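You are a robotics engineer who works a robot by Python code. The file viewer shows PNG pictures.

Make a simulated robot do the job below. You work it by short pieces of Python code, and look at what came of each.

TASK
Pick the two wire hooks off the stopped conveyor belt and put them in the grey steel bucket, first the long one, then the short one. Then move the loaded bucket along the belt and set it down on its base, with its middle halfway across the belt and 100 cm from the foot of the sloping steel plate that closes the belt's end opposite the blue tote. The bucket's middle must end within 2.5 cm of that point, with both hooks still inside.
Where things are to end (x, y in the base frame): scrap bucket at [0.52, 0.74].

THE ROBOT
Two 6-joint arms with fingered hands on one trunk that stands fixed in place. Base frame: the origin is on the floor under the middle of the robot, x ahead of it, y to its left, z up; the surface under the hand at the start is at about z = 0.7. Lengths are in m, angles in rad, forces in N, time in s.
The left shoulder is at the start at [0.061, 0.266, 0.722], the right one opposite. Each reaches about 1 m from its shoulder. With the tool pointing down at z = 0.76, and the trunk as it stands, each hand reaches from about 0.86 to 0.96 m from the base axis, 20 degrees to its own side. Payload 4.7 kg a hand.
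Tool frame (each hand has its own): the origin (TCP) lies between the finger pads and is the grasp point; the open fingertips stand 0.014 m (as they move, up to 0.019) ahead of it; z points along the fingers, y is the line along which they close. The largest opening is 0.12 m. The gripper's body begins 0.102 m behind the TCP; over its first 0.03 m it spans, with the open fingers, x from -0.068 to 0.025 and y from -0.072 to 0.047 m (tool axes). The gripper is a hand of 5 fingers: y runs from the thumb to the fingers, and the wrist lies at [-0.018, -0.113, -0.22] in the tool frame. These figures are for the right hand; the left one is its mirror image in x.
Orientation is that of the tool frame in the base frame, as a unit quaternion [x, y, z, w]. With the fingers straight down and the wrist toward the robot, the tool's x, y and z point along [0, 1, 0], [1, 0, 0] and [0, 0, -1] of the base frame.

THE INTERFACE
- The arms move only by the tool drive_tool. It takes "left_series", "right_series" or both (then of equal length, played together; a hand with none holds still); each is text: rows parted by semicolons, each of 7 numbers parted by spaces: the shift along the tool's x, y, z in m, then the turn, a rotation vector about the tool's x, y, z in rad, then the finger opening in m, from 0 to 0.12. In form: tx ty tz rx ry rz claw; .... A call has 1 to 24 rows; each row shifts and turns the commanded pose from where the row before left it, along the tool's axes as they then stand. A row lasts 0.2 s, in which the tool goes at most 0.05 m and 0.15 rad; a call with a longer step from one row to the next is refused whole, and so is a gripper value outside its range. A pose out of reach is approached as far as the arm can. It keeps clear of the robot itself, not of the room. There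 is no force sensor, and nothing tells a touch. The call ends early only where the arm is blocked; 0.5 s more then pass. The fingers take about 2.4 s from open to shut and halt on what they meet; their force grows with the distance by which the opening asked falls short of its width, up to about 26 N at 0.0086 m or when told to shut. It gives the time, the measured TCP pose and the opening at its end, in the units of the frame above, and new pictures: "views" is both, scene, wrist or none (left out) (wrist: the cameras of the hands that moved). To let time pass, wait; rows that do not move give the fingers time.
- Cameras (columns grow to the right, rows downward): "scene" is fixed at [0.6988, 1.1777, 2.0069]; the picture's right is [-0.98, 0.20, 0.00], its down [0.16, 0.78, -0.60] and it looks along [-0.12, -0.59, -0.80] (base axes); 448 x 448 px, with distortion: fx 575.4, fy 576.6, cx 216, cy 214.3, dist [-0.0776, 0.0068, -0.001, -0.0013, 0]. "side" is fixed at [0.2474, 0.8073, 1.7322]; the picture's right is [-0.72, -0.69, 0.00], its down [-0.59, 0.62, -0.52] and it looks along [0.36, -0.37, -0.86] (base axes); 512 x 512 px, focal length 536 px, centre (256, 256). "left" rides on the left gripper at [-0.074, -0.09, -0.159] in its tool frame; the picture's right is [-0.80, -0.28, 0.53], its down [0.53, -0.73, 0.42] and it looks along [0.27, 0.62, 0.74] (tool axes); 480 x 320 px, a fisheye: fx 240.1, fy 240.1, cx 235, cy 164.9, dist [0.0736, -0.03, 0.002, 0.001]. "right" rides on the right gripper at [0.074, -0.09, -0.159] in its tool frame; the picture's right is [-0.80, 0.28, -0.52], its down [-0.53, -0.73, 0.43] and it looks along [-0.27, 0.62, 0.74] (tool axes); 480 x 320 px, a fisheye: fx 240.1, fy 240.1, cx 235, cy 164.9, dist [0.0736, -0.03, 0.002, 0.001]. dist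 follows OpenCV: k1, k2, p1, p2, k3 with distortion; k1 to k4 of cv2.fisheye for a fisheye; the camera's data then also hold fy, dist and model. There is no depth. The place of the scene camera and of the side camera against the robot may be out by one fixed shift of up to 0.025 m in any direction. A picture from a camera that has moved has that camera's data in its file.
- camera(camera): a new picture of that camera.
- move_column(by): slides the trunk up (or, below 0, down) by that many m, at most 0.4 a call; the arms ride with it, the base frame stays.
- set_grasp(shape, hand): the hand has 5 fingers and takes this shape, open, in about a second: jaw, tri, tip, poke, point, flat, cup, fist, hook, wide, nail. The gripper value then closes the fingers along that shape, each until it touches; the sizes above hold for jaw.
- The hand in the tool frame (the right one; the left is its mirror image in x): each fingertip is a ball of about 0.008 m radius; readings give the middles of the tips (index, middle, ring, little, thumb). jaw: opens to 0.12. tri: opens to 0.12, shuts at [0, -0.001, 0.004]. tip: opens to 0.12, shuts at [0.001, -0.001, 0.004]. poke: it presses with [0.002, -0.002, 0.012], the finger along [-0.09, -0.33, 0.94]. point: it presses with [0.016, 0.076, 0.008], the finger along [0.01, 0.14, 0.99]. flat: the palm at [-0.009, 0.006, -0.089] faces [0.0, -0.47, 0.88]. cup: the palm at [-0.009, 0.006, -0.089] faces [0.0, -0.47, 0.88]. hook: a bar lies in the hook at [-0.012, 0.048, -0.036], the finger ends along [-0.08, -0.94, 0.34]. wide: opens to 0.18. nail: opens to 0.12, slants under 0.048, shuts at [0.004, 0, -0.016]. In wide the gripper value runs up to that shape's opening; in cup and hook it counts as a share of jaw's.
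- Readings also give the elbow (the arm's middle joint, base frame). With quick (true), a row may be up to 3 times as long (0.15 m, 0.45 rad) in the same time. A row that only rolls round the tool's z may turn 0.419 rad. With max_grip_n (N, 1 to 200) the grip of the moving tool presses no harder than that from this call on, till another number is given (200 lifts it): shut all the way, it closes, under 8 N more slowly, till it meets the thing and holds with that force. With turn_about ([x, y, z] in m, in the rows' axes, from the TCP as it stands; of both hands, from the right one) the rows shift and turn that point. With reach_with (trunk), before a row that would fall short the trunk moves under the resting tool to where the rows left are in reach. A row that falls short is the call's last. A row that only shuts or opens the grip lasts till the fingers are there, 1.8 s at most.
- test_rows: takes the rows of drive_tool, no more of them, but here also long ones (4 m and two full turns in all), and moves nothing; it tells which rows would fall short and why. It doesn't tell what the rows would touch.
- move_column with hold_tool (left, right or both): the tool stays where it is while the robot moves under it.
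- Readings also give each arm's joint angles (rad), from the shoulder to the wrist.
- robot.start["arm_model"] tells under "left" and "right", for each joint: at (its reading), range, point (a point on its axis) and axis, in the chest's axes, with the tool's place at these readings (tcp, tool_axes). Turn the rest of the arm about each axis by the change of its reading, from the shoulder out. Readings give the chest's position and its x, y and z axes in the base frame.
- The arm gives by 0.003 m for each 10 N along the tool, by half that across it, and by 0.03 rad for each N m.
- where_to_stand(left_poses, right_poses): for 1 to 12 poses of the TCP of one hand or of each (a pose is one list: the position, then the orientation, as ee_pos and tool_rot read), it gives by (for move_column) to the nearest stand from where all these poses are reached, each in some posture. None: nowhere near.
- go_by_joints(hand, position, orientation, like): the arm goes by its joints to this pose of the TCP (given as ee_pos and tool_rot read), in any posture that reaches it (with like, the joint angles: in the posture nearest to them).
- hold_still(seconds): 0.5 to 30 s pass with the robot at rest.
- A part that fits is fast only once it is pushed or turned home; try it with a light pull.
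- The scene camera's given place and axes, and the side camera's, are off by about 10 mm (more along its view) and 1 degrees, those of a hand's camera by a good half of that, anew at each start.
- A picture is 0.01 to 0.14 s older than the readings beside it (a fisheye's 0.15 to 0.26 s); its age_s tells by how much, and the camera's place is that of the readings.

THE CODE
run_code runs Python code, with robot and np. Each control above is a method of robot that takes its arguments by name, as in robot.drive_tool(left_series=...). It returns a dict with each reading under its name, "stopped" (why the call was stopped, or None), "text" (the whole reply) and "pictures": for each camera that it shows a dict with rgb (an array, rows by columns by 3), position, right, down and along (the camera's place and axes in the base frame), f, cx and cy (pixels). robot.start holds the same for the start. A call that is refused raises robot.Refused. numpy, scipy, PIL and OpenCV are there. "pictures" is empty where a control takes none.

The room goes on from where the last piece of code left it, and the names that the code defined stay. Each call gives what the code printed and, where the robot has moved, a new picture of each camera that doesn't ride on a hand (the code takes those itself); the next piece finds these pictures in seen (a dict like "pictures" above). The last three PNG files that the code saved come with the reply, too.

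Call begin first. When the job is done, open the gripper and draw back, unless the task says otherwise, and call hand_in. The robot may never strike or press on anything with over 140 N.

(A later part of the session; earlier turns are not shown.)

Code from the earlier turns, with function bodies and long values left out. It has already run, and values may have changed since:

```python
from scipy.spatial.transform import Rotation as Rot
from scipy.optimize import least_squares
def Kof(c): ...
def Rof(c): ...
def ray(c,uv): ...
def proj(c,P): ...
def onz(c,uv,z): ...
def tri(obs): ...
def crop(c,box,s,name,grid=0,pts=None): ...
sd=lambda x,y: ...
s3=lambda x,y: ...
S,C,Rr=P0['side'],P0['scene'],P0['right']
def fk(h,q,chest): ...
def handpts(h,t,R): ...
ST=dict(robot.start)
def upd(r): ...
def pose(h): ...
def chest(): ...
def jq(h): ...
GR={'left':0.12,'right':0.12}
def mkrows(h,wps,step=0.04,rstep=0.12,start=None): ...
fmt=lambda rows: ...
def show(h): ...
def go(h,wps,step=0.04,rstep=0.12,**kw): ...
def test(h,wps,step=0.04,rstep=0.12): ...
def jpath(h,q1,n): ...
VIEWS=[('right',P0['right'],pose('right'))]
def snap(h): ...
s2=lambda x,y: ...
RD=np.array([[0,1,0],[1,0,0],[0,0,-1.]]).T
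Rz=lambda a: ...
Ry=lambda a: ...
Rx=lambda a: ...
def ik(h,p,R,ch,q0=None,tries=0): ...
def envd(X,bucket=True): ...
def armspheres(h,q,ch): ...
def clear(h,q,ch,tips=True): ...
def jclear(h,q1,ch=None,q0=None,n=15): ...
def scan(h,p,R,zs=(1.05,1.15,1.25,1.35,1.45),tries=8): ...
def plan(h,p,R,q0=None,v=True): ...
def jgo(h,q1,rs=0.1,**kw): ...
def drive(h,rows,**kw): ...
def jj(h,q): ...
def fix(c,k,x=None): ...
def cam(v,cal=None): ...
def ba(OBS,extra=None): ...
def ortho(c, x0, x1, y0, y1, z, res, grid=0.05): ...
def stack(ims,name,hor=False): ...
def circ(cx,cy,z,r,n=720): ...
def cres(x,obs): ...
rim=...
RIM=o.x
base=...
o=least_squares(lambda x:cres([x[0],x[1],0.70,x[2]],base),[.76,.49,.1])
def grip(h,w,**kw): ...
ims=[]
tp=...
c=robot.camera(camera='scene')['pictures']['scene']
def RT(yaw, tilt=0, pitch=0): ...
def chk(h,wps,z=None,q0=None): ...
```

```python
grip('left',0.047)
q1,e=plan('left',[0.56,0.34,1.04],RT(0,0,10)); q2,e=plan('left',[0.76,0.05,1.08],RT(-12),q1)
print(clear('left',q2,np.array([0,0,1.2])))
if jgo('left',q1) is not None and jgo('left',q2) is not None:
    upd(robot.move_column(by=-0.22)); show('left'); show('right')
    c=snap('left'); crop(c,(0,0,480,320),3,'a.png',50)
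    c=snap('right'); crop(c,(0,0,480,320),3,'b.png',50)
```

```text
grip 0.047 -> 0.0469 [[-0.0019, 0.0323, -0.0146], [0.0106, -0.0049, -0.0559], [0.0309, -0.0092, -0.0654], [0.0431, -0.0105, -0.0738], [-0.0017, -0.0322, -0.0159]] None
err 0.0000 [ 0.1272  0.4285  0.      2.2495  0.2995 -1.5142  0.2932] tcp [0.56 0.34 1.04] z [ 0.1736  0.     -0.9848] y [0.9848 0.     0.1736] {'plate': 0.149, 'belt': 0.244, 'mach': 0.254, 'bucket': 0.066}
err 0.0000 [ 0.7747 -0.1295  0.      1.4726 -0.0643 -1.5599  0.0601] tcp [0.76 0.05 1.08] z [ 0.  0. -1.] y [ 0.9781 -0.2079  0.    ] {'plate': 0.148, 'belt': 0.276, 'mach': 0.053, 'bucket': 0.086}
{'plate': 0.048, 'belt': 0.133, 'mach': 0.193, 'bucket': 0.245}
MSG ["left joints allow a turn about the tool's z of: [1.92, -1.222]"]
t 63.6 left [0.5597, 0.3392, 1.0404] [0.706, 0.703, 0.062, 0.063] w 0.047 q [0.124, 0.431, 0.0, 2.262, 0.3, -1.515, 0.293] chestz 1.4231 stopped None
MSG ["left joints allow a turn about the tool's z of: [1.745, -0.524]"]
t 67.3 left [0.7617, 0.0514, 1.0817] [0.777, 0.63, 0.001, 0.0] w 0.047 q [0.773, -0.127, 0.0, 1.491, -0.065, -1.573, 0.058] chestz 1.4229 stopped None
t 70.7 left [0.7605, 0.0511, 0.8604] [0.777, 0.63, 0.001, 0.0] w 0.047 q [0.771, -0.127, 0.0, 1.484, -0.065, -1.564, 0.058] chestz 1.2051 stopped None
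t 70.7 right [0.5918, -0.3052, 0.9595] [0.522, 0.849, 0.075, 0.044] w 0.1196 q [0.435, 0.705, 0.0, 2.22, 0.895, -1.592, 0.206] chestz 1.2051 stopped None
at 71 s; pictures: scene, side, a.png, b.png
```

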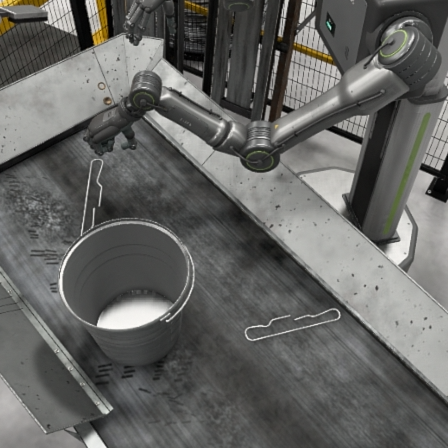

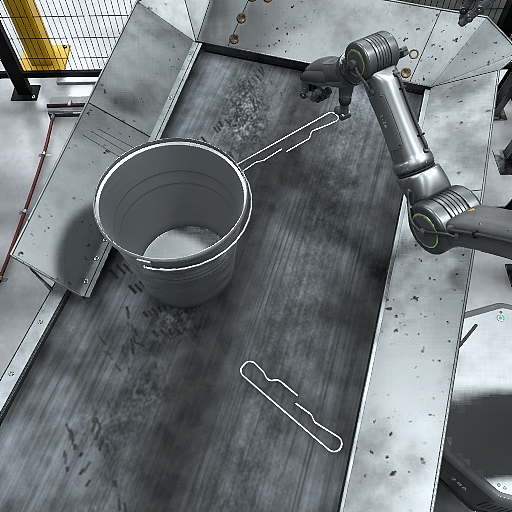

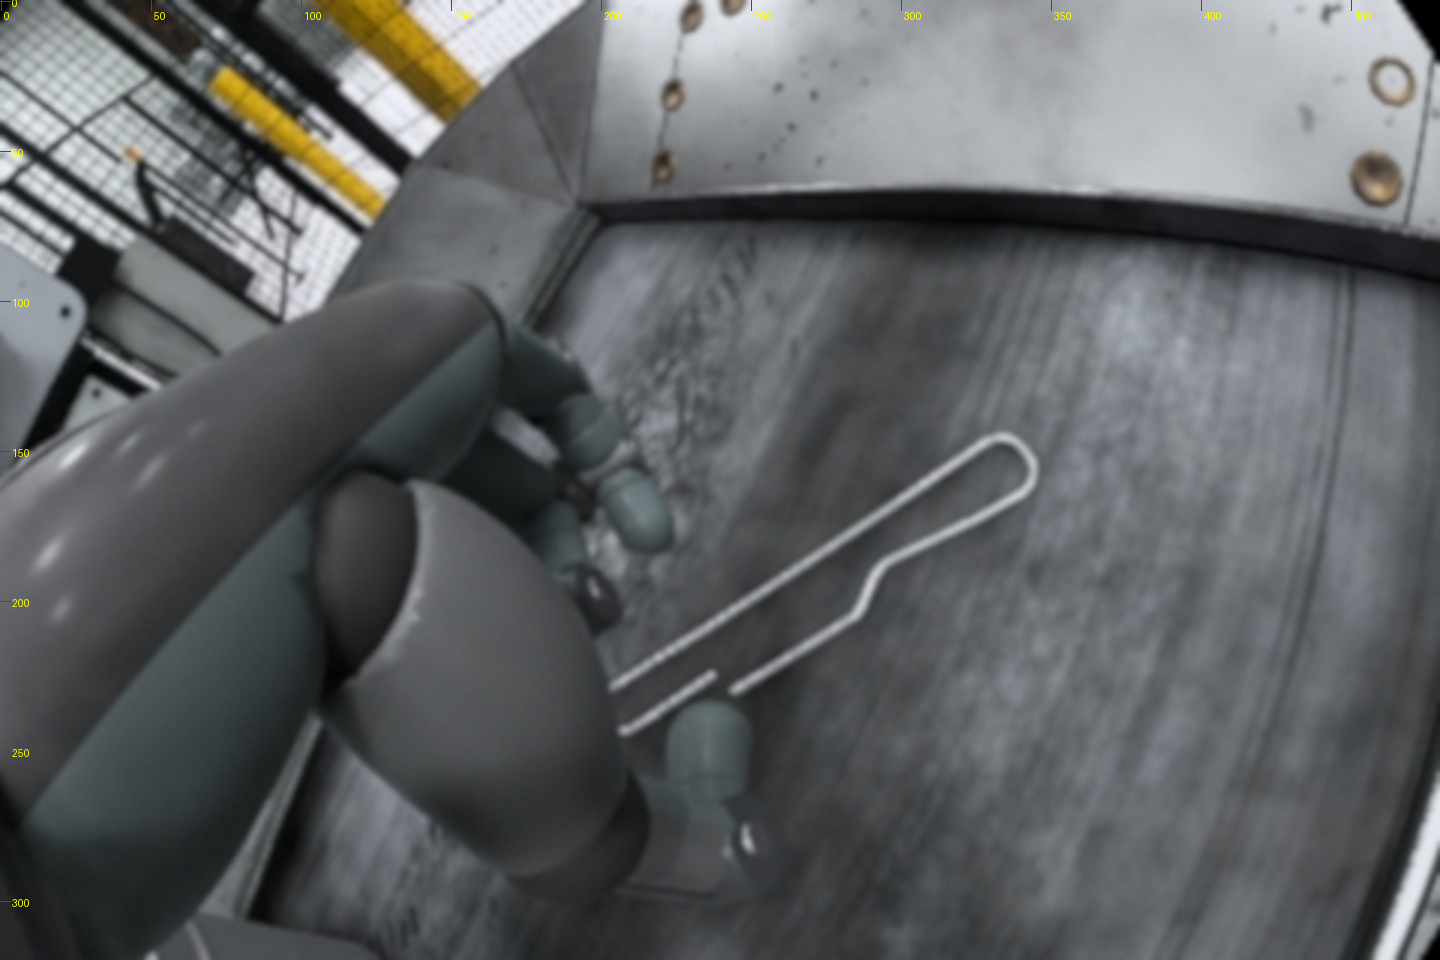

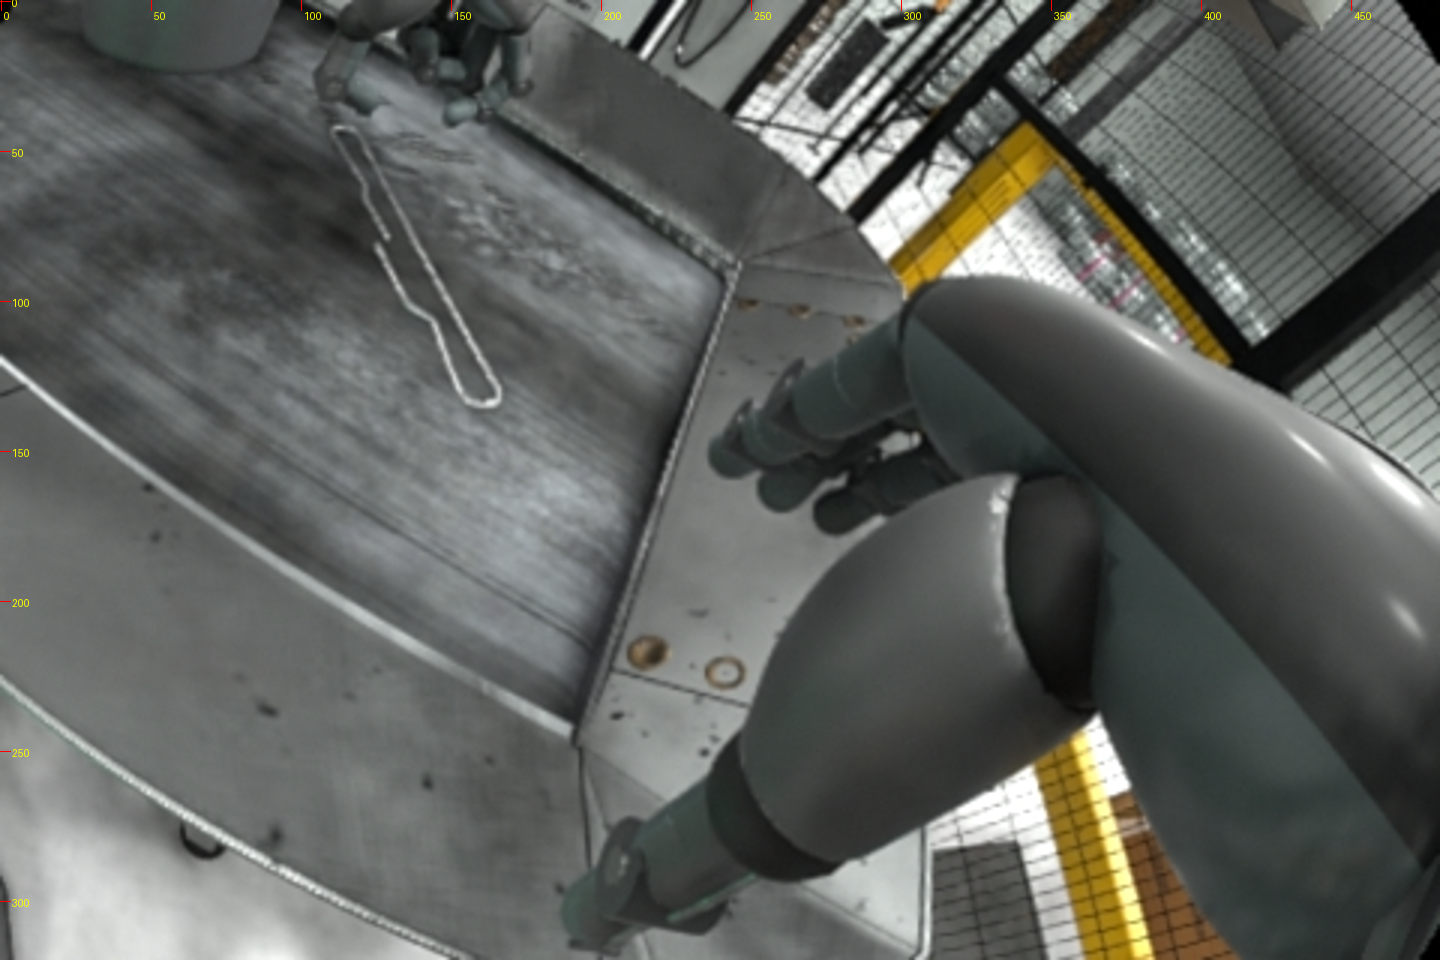

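```python
W=[([0.828,-0.039,0.80],RT(-12)),([0.828,-0.039,0.73],RT(-12))]
test('left',W); go('left',W,step=0.03); upd(robot.hold_still(seconds=0.5)); show('left')
snap('left'); iL=len(VIEWS)-1; snap('right')
def tips(h='left'):
    p,R=pose(h); return np.array(ST[h+'_fingertips'])@R.T+p
tp=tips()[[0,4]]; print(tp)
crop(cam(iL),(120,60,400,320),4,'a.png',20,proj(cam(iL),np.r_[tp,np.c_[tp[:,:2],[.702,.702]]]))
stack([ortho(cam(v),0.77,0.89,-0.1,0.14,0.702,0.0003,0.02) for v in(iL,11,iL+1)],'b.png')
crop(cam(iL+1),(100,50,220,170),8,'c.png',20,proj(cam(iL+1),tp))
```

```text
6 every row is in reach
left fingertips at the last pose, as now bent (base frame): [[0.859, -0.048, 0.746], [0.826, -0.027, 0.787], [0.826, -0.008, 0.796], [0.827, 0.005, 0.804], [0.796, -0.034, 0.747]]
MSG ["left joints allow a turn about the tool's z of: [0.698, -0.524]"]
t 72.8 left [0.8275, -0.0389, 0.7309] [0.777, 0.63, 0.001, 0.0] w 0.047 q [0.953, -0.19, 0.0, 0.726, -0.136, -0.981, 0.223] chestz 1.2051 stopped None
t 73.5 left [0.8275, -0.0388, 0.7306] [0.777, 0.63, 0.001, 0.0] w 0.047 q [0.951, -0.19, 0.0, 0.726, -0.138, -0.979, 0.223] chestz 1.2051 stopped None
[[ 0.859  -0.0471  0.7457]
 [ 0.794  -0.0345  0.746 ]]
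at 73 s; pictures: scene, side, a.png, b.png, c.png
```

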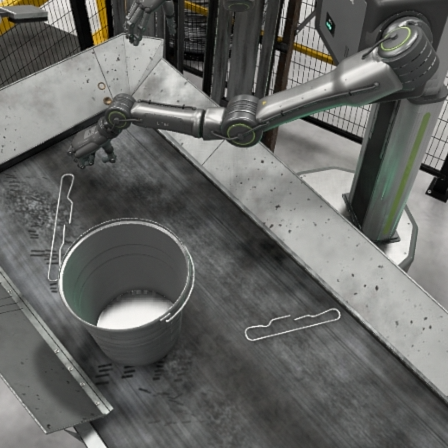

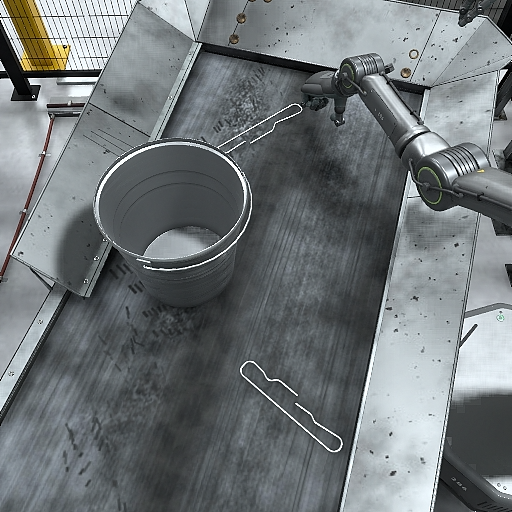

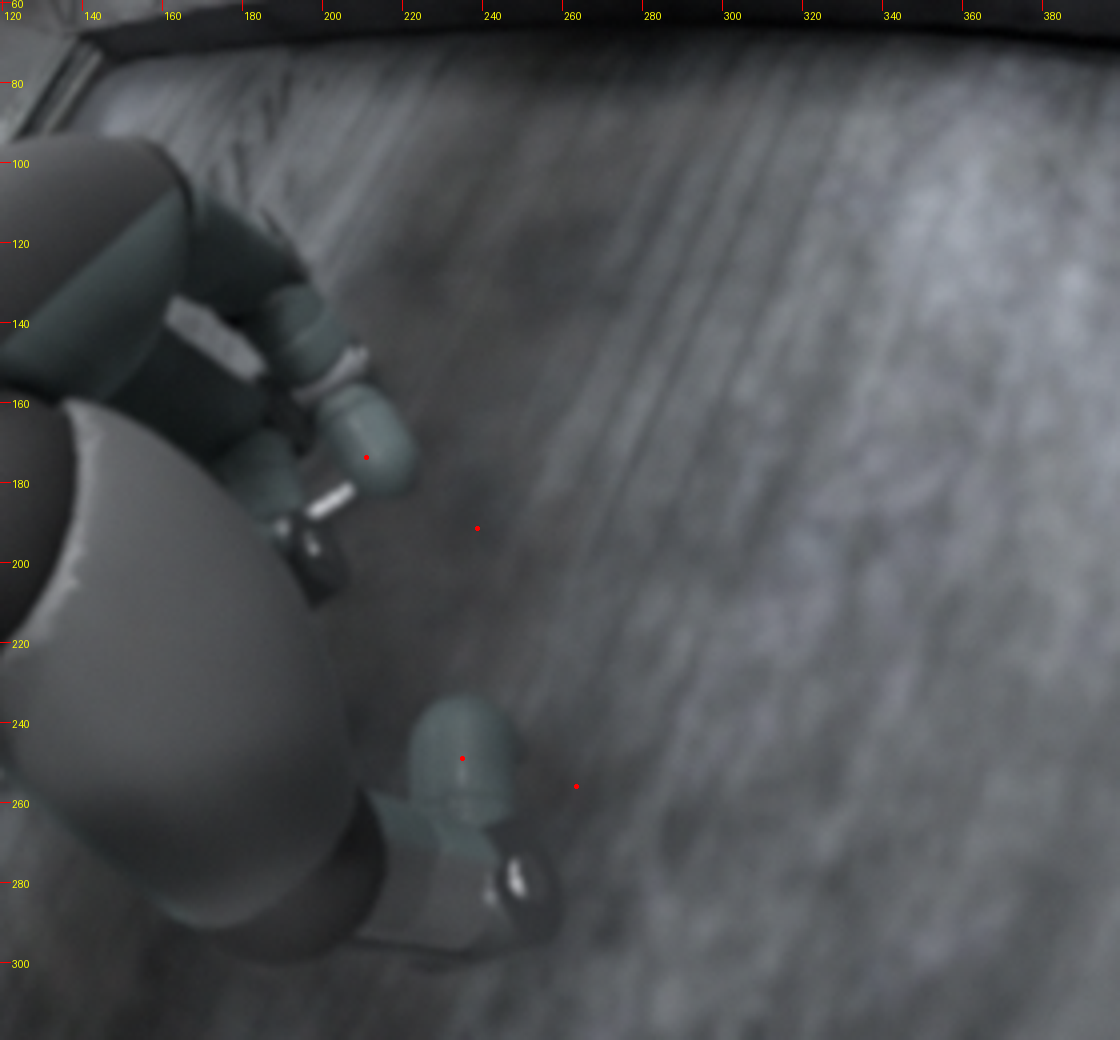

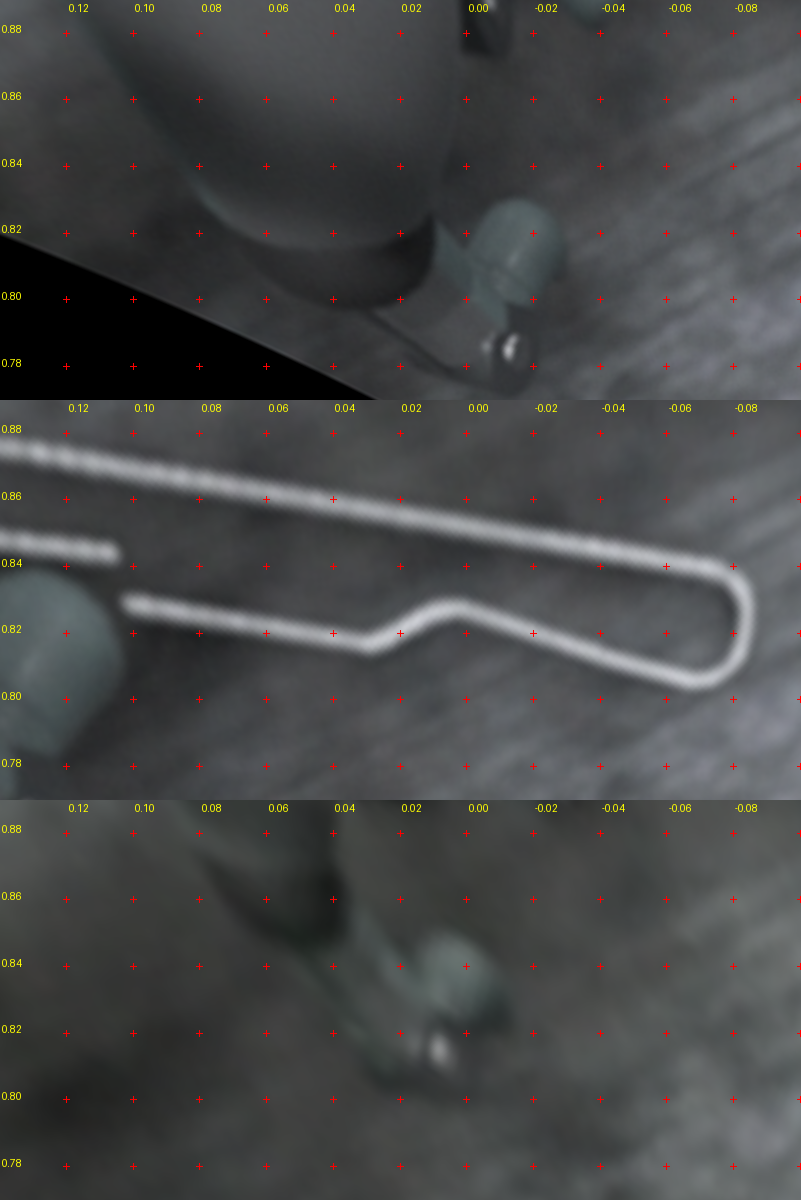

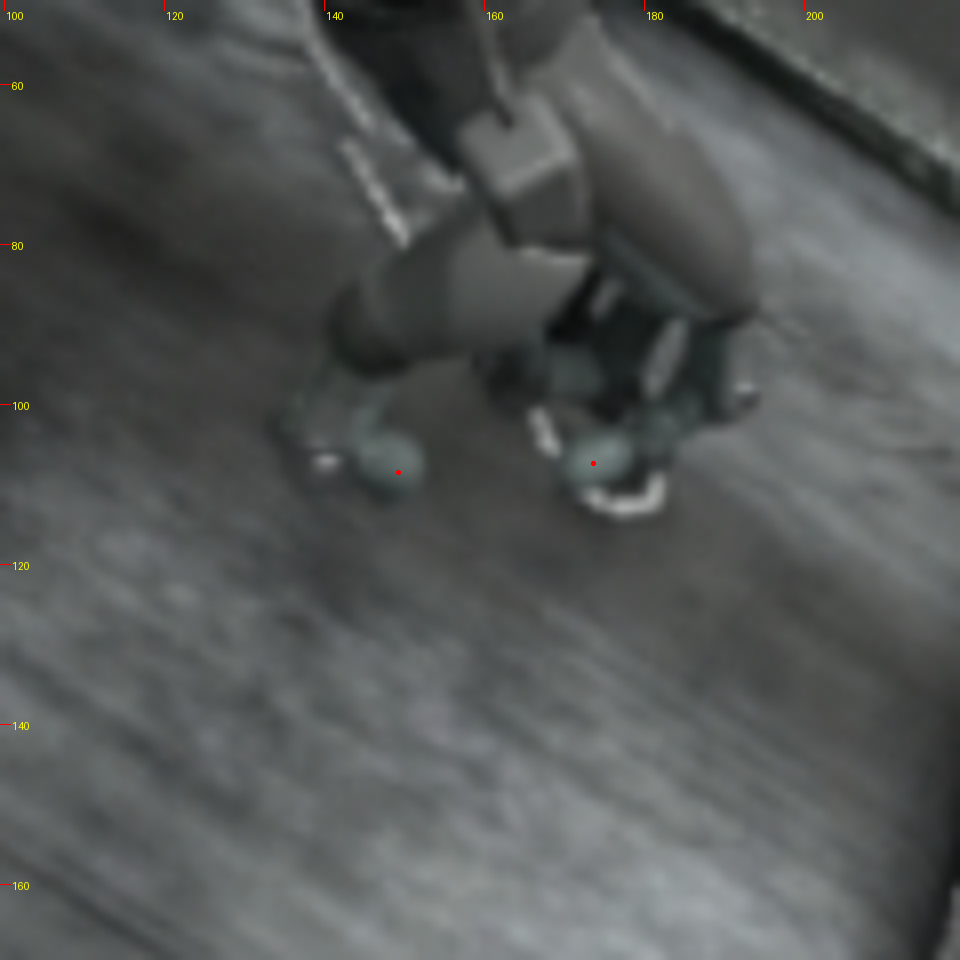

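```python
def fx(n):
    c=robot.camera(camera=n)['pictures'][n]; return fix(c,{'scene':'C','side':'S'}.get(n,n))
cs,cc=fx('side'),fx('scene')
stack([ortho(c,0.84,1.02,-0.1,0.38,0.702,0.0004,0.02) for c in(cs,cc,cam(iL+1))],'a.png')
for n,c,c0 in(('side',cs,S),('scene',cc,C)):
    print(n,np.abs(c['rgb'].astype(int)-c0['rgb'])[300:].mean())
```

```text
side 9.352278031643081
scene 1.1763342583655083
at 73 s; pictures: a.png
```

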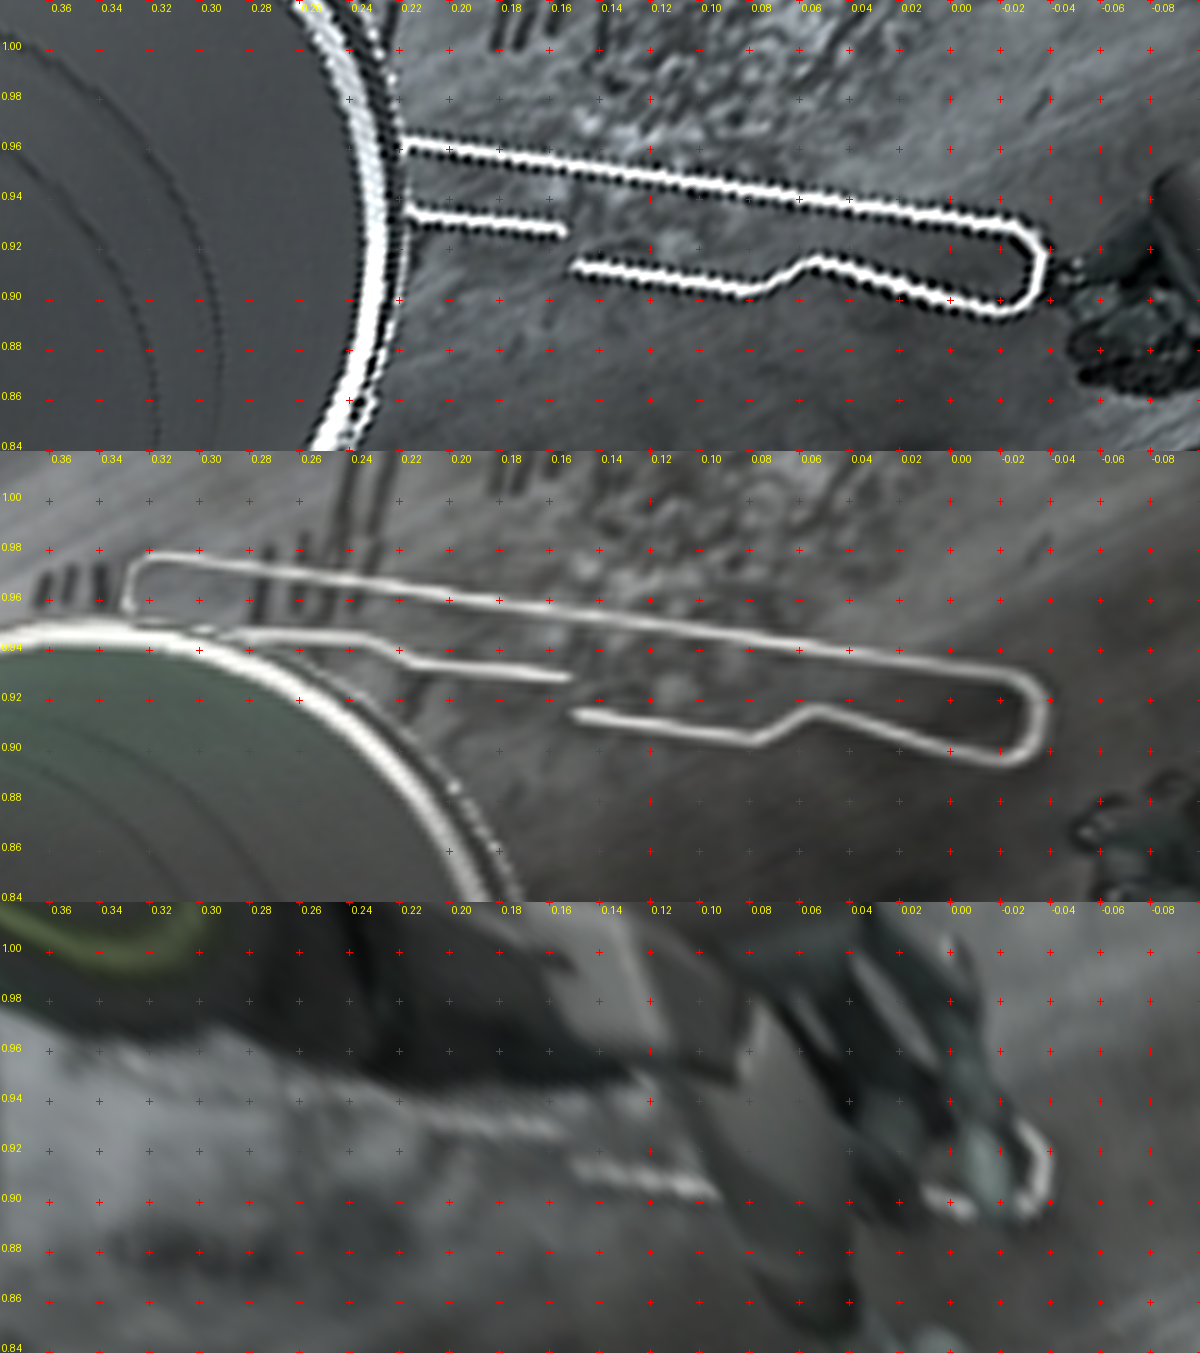

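```python
eo=np.array([0.3935,-0.0442,0.83]); nb=np.array([0.884,0.468,0])
for z in(1.0,1.04,1.08,1.12,1.16):
    print('chest',z)
    chk('left',[([0.828,-0.039,0.8],RT(-12)),([0.917,0.005,0.8],RT(-12)),([0.917,0.005,0.692],RT(-12)),([0.917,0.005,0.692],RT(-12,0,6))],z,np.array([1,-.1,0,.8,0,-1.,0]))
    print('   right',clear('right',jq('right'),np.array([0,0,z])))
```

```text
chest 1.0
[ 0.828 -0.039  0.8  ] e 0.000 [ 1.2  -0.12  0.    1.08 -0.01 -1.56  0.22] {'plate': 0.032, 'belt': 0.082}
[0.917 0.005 0.8  ] e 0.000 [ 1.45  0.02  0.    0.46  0.17 -1.19  0.16] {}
[0.917 0.005 0.692] e 0.000 [ 1.42 -0.02  0.    0.21  0.15 -0.9   0.14] {'plate': 0.093, 'belt': 0.027}
[0.917 0.005 0.692] e 0.000 [ 1.21 -0.04  0.    0.63  0.05 -1.03  0.17] {'plate': 0.047, 'belt': 0.029}
   right {'plate': -0.01, 'belt': 0.05, 'mach': 0.411, 'bucket': 0.654}
chest 1.04
[ 0.828 -0.039  0.8  ] e 0.000 [ 1.14 -0.14  0.    1.07 -0.03 -1.5   0.21] {'plate': 0.046, 'belt': 0.099}
[0.917 0.005 0.8  ] e 0.000 [ 1.41 -0.    0.    0.44  0.15 -1.12  0.16] {}
[0.917 0.005 0.692] e 0.006 [ 1.39 -0.03  0.    0.17  0.14 -0.82  0.14] {'belt': 0.028}
[0.917 0.005 0.692] e 0.000 [ 1.2  -0.05  0.    0.54  0.04 -0.92  0.17] {'plate': 0.077, 'belt': 0.029}
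   right {'plate': -0.006, 'belt': 0.088, 'mach': 0.385, 'bucket': 0.649}
chest 1.08
[ 0.828 -0.039  0.8  ] e 0.000 [ 1.09 -0.16  0.    1.05 -0.06 -1.43  0.2 ] {'plate': 0.058}
[0.917 0.005 0.8  ] e 0.000 [ 1.39 -0.01  0.    0.37  0.14 -1.03  0.15] {}
[0.917 0.005 0.692] e 0.013 [ 1.33 -0.05  0.    0.17  0.11 -0.76  0.15] {'belt': 0.03}
[0.917 0.005 0.692] e 0.000 [ 1.23 -0.06  0.    0.35  0.05 -0.76  0.18] {'belt': 0.029}
   right {'plate': 0.01, 'belt': 0.127, 'mach': 0.36, 'bucket': 0.643}
chest 1.12
[ 0.828 -0.039  0.8  ] e 0.000 [ 1.04 -0.17  0.    1.01 -0.08 -1.35  0.2 ] {'plate': 0.073}
[0.917 0.005 0.8  ] e 0.001 [ 1.42 -0.02  0.    0.17  0.15 -0.86  0.14] {}
[0.917 0.005 0.692] e 0.022 [ 1.28 -0.06  0.    0.17  0.08 -0.69  0.16] {'belt': 0.033}
[0.917 0.005 0.692] e 0.008 [ 1.26 -0.07  0.    0.17  0.05 -0.59  0.18] {'belt': 0.031}
   right {'plate': 0.028, 'belt': 0.167, 'mach': 0.326, 'bucket': 0.638}
chest 1.16
[ 0.828 -0.039  0.8  ] e 0.000 [ 1.01 -0.18  0.    0.96 -0.1  -1.27  0.2 ] {'plate': 0.092}
[0.917 0.005 0.8  ] e 0.008 [ 1.37 -0.04  0.    0.17  0.13 -0.8   0.15] {}
[0.917 0.005 0.692] e 0.034 [ 1.22 -0.07  0.    0.17  0.05 -0.63  0.17] {'belt': 0.038}
[0.917 0.005 0.692] e 0.020 [ 1.2  -0.08  0.    0.17  0.01 -0.53  0.2 ] {'belt': 0.035}
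   right {'plate': 0.065, 'belt': 0.206, 'mach': 0.293, 'bucket': 0.635}
at 73 s; pictures: none, as the robot has not moved
```

```python
for q in([1.1,0.7,0,1.8,0.9,-1.85,0.3],[1.2,0.6,0,1.7,0.8,-1.95,0.2],[1.0,0.9,0,1.9,1.1,-1.8,0.4]):
    jclear('right',q); print('   low:',clear('right',q,np.array([0,0,1.0])))
    P,t,R=fk('right',q,np.array([0,0,1.02])); cp=t+R@[0.074,-0.09,-0.159]; d=np.array([.917,0,.7])-cp
    print('   tcp',t,'cam',cp,R@[-0.27,0.62,0.74],'dir in cam',np.array([[-0.80,0.28,-0.52],[-0.53,-0.73,0.43],[-0.27,0.62,0.74]])@R.T@d/np.linalg.norm(d))
def P7(p,R): return [float(x) for x in p]+[float(x) for x in Rot.from_matrix(R).as_quat()]
print(robot.where_to_stand(left_poses=[P7([0.917,0.005,0.69],RT(-12,0,2)),P7([0.917,0.005,0.75],RT(-12,0,2))])['text'])
for z in(1.0,1.03):
    chk('left',[([0.89,0,0.8],RT(-12,0,2)),([0.917,0.005,0.75],RT(-12,0,2)),([0.917,0.005,0.69],RT(-12,0,2))],z,np.array([1,-.1,0,.8,0,-1.,0]))
```

```text
[ 1.1   0.7   0.    1.8   0.9  -1.85  0.3 ] tcp [ 0.7201 -0.2869  1.2265] z [ 0.2227  0.1001 -0.9697] y [0.9177 0.3142 0.2432] {'plate': 0.109, 'belt': 0.251, 'mach': 0.008, 'bucket': 0.633}
   low: {'plate': 0.105, 'belt': 0.285, 'mach': 0.141, 'bucket': 0.62}
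   tcp [ 0.7133 -0.2858  1.0414] cam [ 0.5709 -0.2601  1.1753] [ 0.8226  0.014  -0.5728] dir in cam [-0.4836 -0.045   0.8719]
[ 1.2   0.6   0.    1.7   0.8  -1.95  0.2 ] tcp [ 0.7349 -0.2607  1.2413] z [ 0.1793  0.0355 -0.9832] y [0.9162 0.358  0.18  ] {'plate': 0.109, 'belt': 0.251, 'mach': -0.007, 'bucket': 0.631}
   low: {'plate': 0.081, 'belt': 0.265, 'mach': 0.119, 'bucket': 0.593}
   tcp [ 0.7281 -0.2596  1.0562] cam [ 0.5906 -0.2284  1.194 ] [ 0.7975 -0.0037 -0.6074] dir in cam [-0.4647 -0.0549  0.8816]
[ 1.   0.9  0.   1.9  1.1 -1.8  0.4] tcp [ 0.6711 -0.3416  1.2167] z [ 0.1917  0.1054 -0.9758] y [0.9329 0.2892 0.2146] {'plate': 0.109, 'belt': 0.251, 'mach': 0.053, 'bucket': 0.634}
   low: {'plate': 0.158, 'belt': 0.29, 'mach': 0.174, 'bucket': 0.676}
   tcp [ 0.6643 -0.3405  1.0316] cam [ 0.5273 -0.3129  1.1706] [ 0.8026  0.0005 -0.6006] dir in cam [-0.4704 -0.1429  0.8676]
by: None
[0.89 0.   0.8 ] e 0.000 [ 1.29 -0.02  0.    0.82  0.09 -1.36  0.19] {'plate': 0.067}
[0.917 0.005 0.75 ] e 0.000 [ 1.34 -0.01  0.    0.55  0.12 -1.13  0.16] {'plate': 0.077, 'belt': 0.086}
[0.917 0.005 0.69 ] e 0.000 [ 1.31 -0.03  0.    0.44  0.1  -0.99  0.16] {'plate': 0.069, 'belt': 0.026}
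[0.89 0.   0.8 ] e 0.000 [ 1.26 -0.03  0.    0.82  0.08 -1.32  0.18] {'plate': 0.084}
[0.917 0.005 0.75 ] e 0.000 [ 1.32 -0.02  0.    0.51  0.11 -1.07  0.16] {'belt': 0.086}
[0.917 0.005 0.69 ] e 0.000 [ 1.33 -0.04  0.    0.3   0.11 -0.88  0.16] {'belt': 0.026}
at 73 s; pictures: scene, side
```

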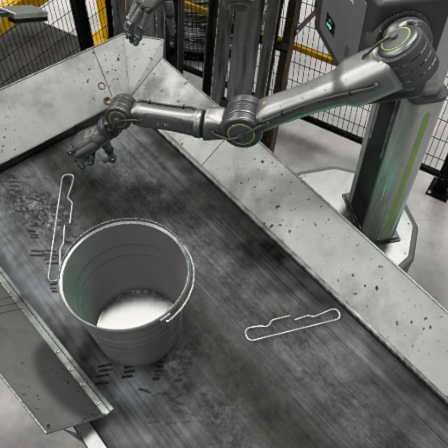

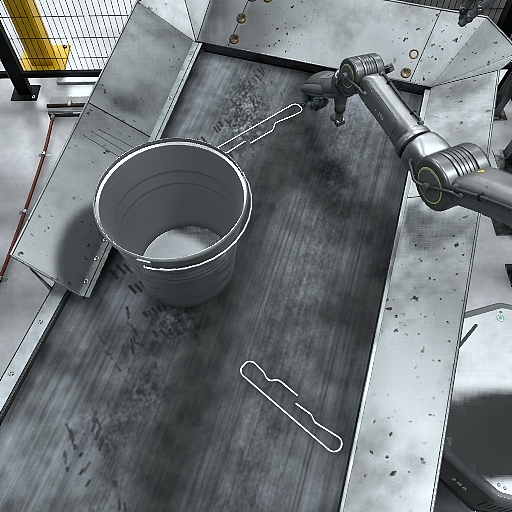

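```python
jgo('right',[0.95,0.95,0,1.95,1.1,-1.8,0.4])
go('left',[([0.835,-0.03,0.78],RT(-12,0,2)),([0.88,0.0,0.82],RT(-12,0,2))],step=0.03)
r=upd(robot.move_column(by=-0.19,hold_tool='left')); show('left'); show('right')
print(clear('left',jq('left'),chest()),clear('right',jq('right'),chest()))
test('left',[([0.917,0.005,0.75],RT(-12,0,2)),([0.917,0.005,0.69],RT(-12,0,2))],step=0.02)
snap('left'); iL=len(VIEWS)-1
crop(cam(iL),(0,0,480,320),3,'a.png',50)
```

```text
MSG ["right joints allow a turn about the tool's z of: [0.349, -1.222]"]
t 75.6 right [0.6606, -0.3613, 1.2031] [0.597, 0.797, 0.076, 0.061] w 0.1196 q [0.969, 0.939, 0.0, 1.939, 1.091, -1.817, 0.394] chestz 1.205 stopped None
MSG ["left joints allow a turn about the tool's z of: [0.524, -0.698]"]
t 78.1 left [0.8806, 0.0023, 0.8187] [0.776, 0.63, 0.01, 0.014] w 0.047 q [1.077, -0.086, 0.0, 0.73, -0.002, -1.059, 0.171] chestz 1.205 stopped None
t 81.5 left [0.8788, 0.0026, 0.8188] [0.776, 0.63, 0.009, 0.015] w 0.047 q [1.255, -0.019, 0.0, 0.939, 0.086, -1.435, 0.188] chestz 1.0156 stopped None
t 81.5 right [0.66, -0.3604, 1.0122] [0.597, 0.797, 0.076, 0.061] w 0.1196 q [0.969, 0.937, 0.0, 1.939, 1.091, -1.817, 0.394] chestz 1.0156 stopped None
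{'plate': 0.074, 'belt': 0.099, 'mach': 0.183, 'bucket': 0.229} {'plate': 0.163, 'belt': 0.298, 'mach': 0.171, 'bucket': 0.699}
7 every row is in reach
left fingertips at the last pose, as now bent (base frame): [[0.949, -0.004, 0.706], [0.914, 0.016, 0.746], [0.914, 0.036, 0.755], [0.915, 0.049, 0.763], [0.885, 0.009, 0.705]]
at 82 s; pictures: scene, side, a.png
```

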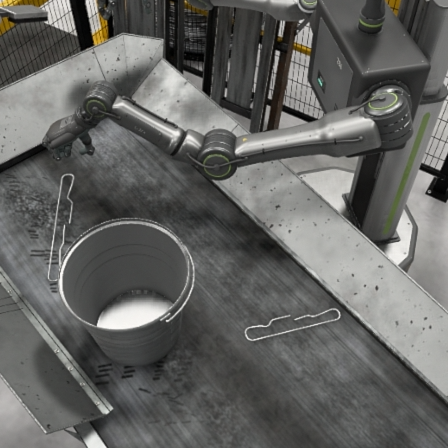

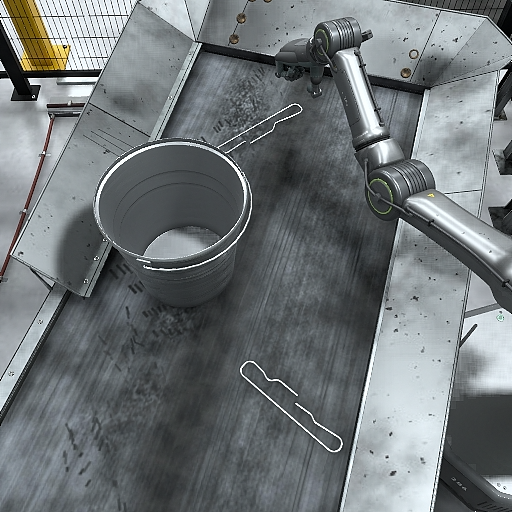

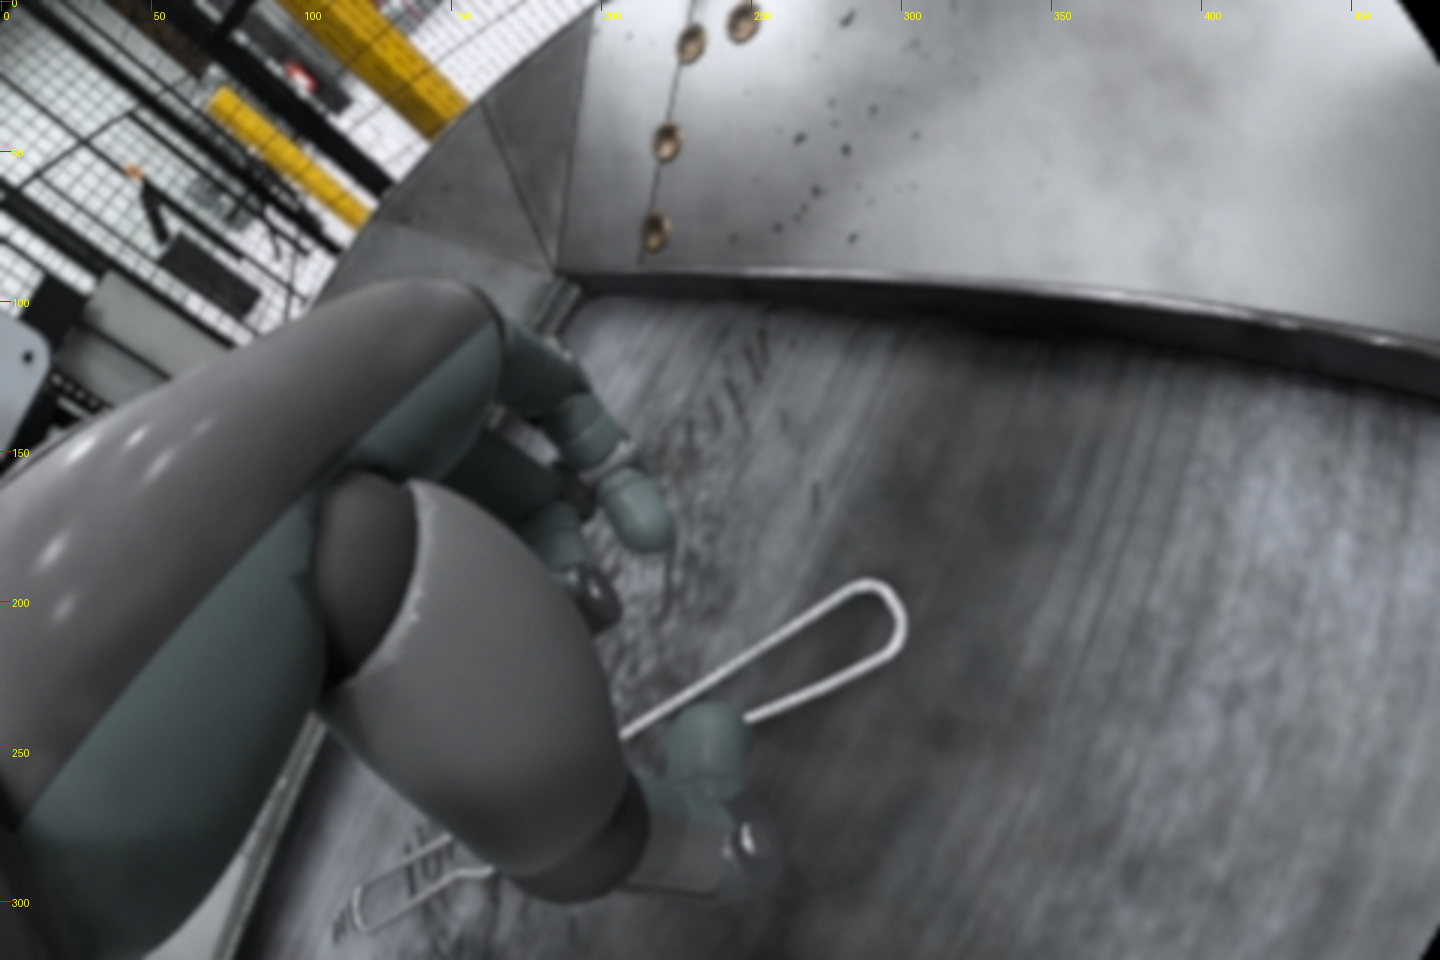

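```python
iprev=iL
go('left',[([0.917,0.003,0.76],RT(-12,0,2)),([0.917,0.003,0.713],RT(-12,0,2))],step=0.015); upd(robot.hold_still(seconds=0.5)); show('left')
snap('left'); iL=len(VIEWS)-1; snap('right')
tp=tips()[[0,4]]; print(tp)
crop(cam(iL),(150,120,330,300),6,'a.png',20,proj(cam(iL),np.r_[tp,np.c_[tp[:,:2],[.702,.702]]]))
stack([ortho(cam(v),0.87,0.97,-0.06,0.1,0.702,0.00025,0.02) for v in(iL,iprev)],'b.png')
u=proj(cam(iL+1),tp).mean(0).astype(int)
crop(cam(iL+1),(u[0]-50,u[1]-50,u[0]+50,u[1]+50),8,'c.png',20,proj(cam(iL+1),tp))
```

```text
MSG ["left joints allow a turn about the tool's z of: [0.175, -0.349]"]
t 84.5 left [0.919, 0.0003, 0.713] [0.779, 0.626, 0.01, 0.014] w 0.047 q [1.3, -0.028, 0.0, 0.501, 0.103, -1.038, 0.155] chestz 1.0156 stopped None
t 85.0 left [0.919, 0.0006, 0.7134] [0.779, 0.626, 0.01, 0.014] w 0.047 q [1.3, -0.026, 0.0, 0.504, 0.103, -1.04, 0.155] chestz 1.0156 stopped None
[[ 0.95   -0.0078  0.7296]
 [ 0.8851  0.0053  0.7276]]
at 85 s; pictures: scene, side, a.png, b.png, c.png
```

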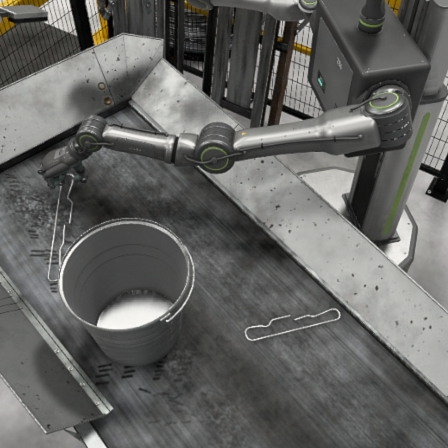

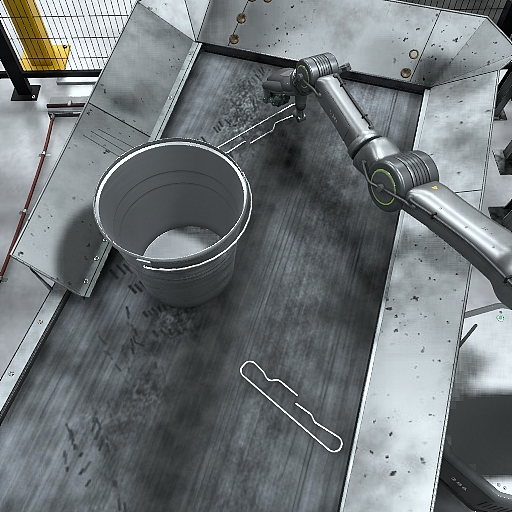

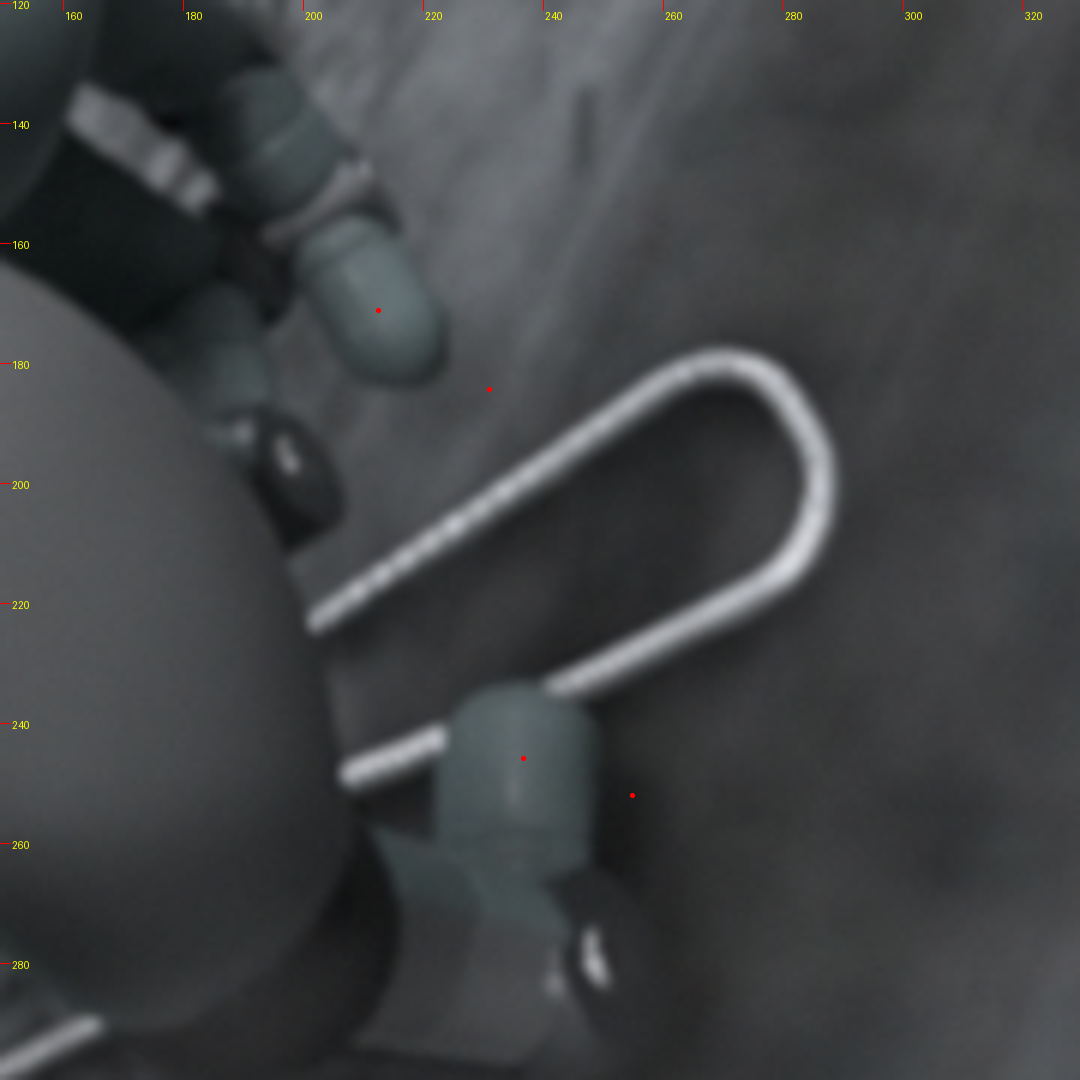

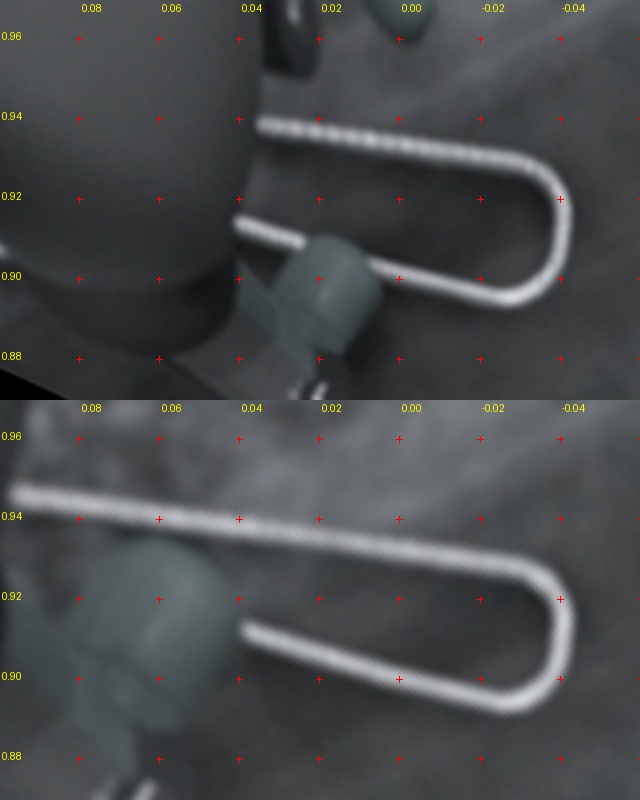

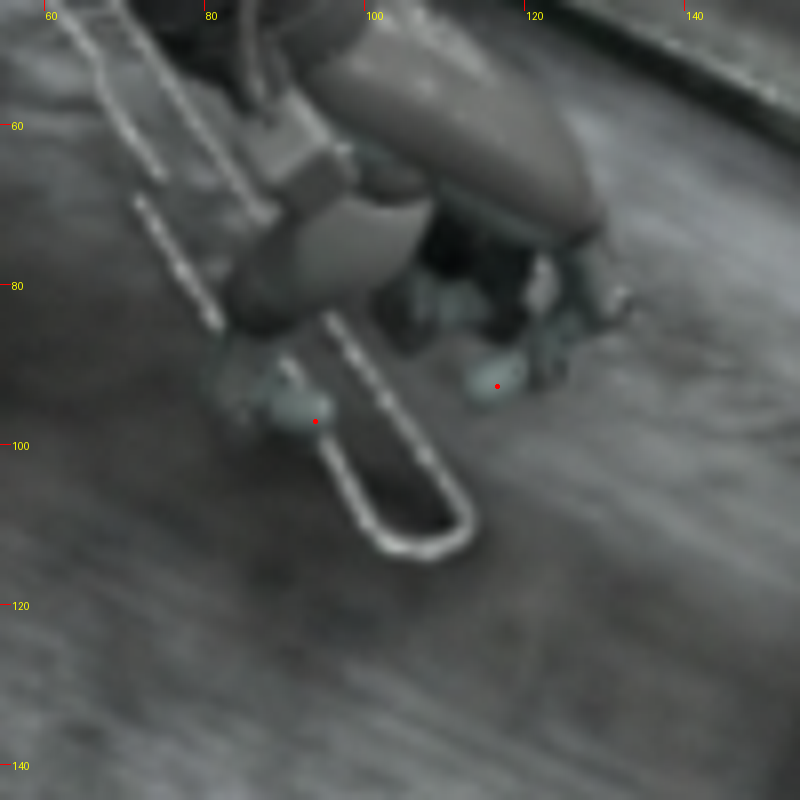

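```python
def rel(h,d,n=1,w=None,**kw):
    p,R=pose(h); w=GR[h] if w is None else w
    rows=[list(R.T@np.array(d,float)/n)+[0,0,0,w]]*n
    r=upd(robot.drive_tool(**{h+'_series':fmt(rows)},**kw)); GR[h]=w
    extra=[l for l in r['text'].split('\n') if not l.startswith(('t:','left','right','trunk travel','chest '))]
    if extra or r['stopped']: print('MSG',extra,r['stopped'])
    return r
def rep(h='left'):
    print(ST[h+'_ee_pos'],ST[h+'_tool_rot'],ST[h+'_width'],np.array(ST[h+'_fingertips'])[[0,4]].tolist(),'tipz',tips(h)[[0,4],2])
rel('left',[-0.0015,0,-0.012],3); rep()
for i in range(3):
    rel('left',[0,0,-0.003],1); upd(robot.hold_still(seconds=0.5)); rep()
```

```text
[0.9168, 0.0037, 0.7009] [0.779, 0.626, 0.01, 0.014] 0.047 [[-0.0016, 0.0326, -0.0151], [-0.0027, -0.0336, -0.0154]] tipz [0.7171 0.7151]
[0.9185, 0.0039, 0.6977] [0.779, 0.626, 0.01, 0.014] 0.047 [[-0.0016, 0.0326, -0.0151], [-0.0027, -0.0336, -0.0154]] tipz [0.7139 0.7119]
[0.9173, 0.0033, 0.6942] [0.779, 0.626, 0.01, 0.014] 0.047 [[-0.0016, 0.0326, -0.0151], [-0.0027, -0.0336, -0.0154]] tipz [0.7104 0.7084]
[0.9168, 0.0011, 0.6932] [0.779, 0.626, 0.01, 0.014] 0.0477 [[-0.0016, 0.0326, -0.0151], [-0.0004, -0.0332, -0.0169]] tipz [0.7094 0.7089]
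at 90 s; pictures: scene, side
```

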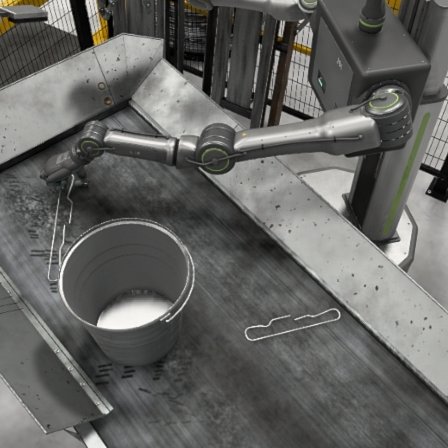

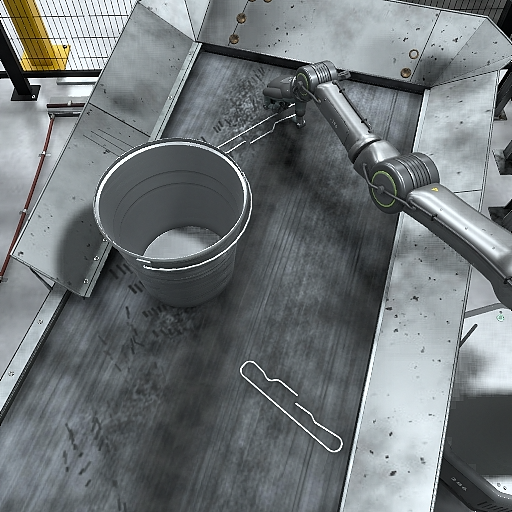

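```python
rel('left',[0,0,-0.0015],1); upd(robot.hold_still(seconds=0.5)); rep()
grip('left',0.0,max_grip_n=5); upd(robot.hold_still(seconds=0.7)); rep()
def look(name='a.png',box=(150,120,330,300),s=5):
    c=fx('left'); tp=tips()[[0,4]]; crop(c,box,s,name,20,proj(c,tp)); return c
c=look()
c=fx('right'); u=proj(c,tips()[[0,4]]).mean(0).astype(int); crop(c,(u[0]-50,u[1]-50,u[0]+50,u[1]+50),8,'c.png',20)
```

```text
[0.9173, 0.0018, 0.6939] [0.779, 0.627, 0.011, 0.014] 0.0481 [[-0.0016, 0.0316, -0.0154], [-0.0004, -0.0332, -0.0169]] tipz [0.7104 0.7096]
grip 0.0 -> 0.0352 [[-0.0016, 0.0272, -0.0151], [0.0106, -0.0049, -0.0559], [0.0304, -0.0082, -0.066], [0.0431, -0.0105, -0.0738], [-0.0024, -0.0246, -0.0167]] None
[0.9177, 0.0015, 0.6935] [0.779, 0.627, 0.011, 0.015] 0.0315 [[-0.0018, 0.0252, -0.015], [-0.0024, -0.0246, -0.0167]] tipz [0.7094 0.7093]
at 93 s; pictures: scene, side, a.png, c.png
```

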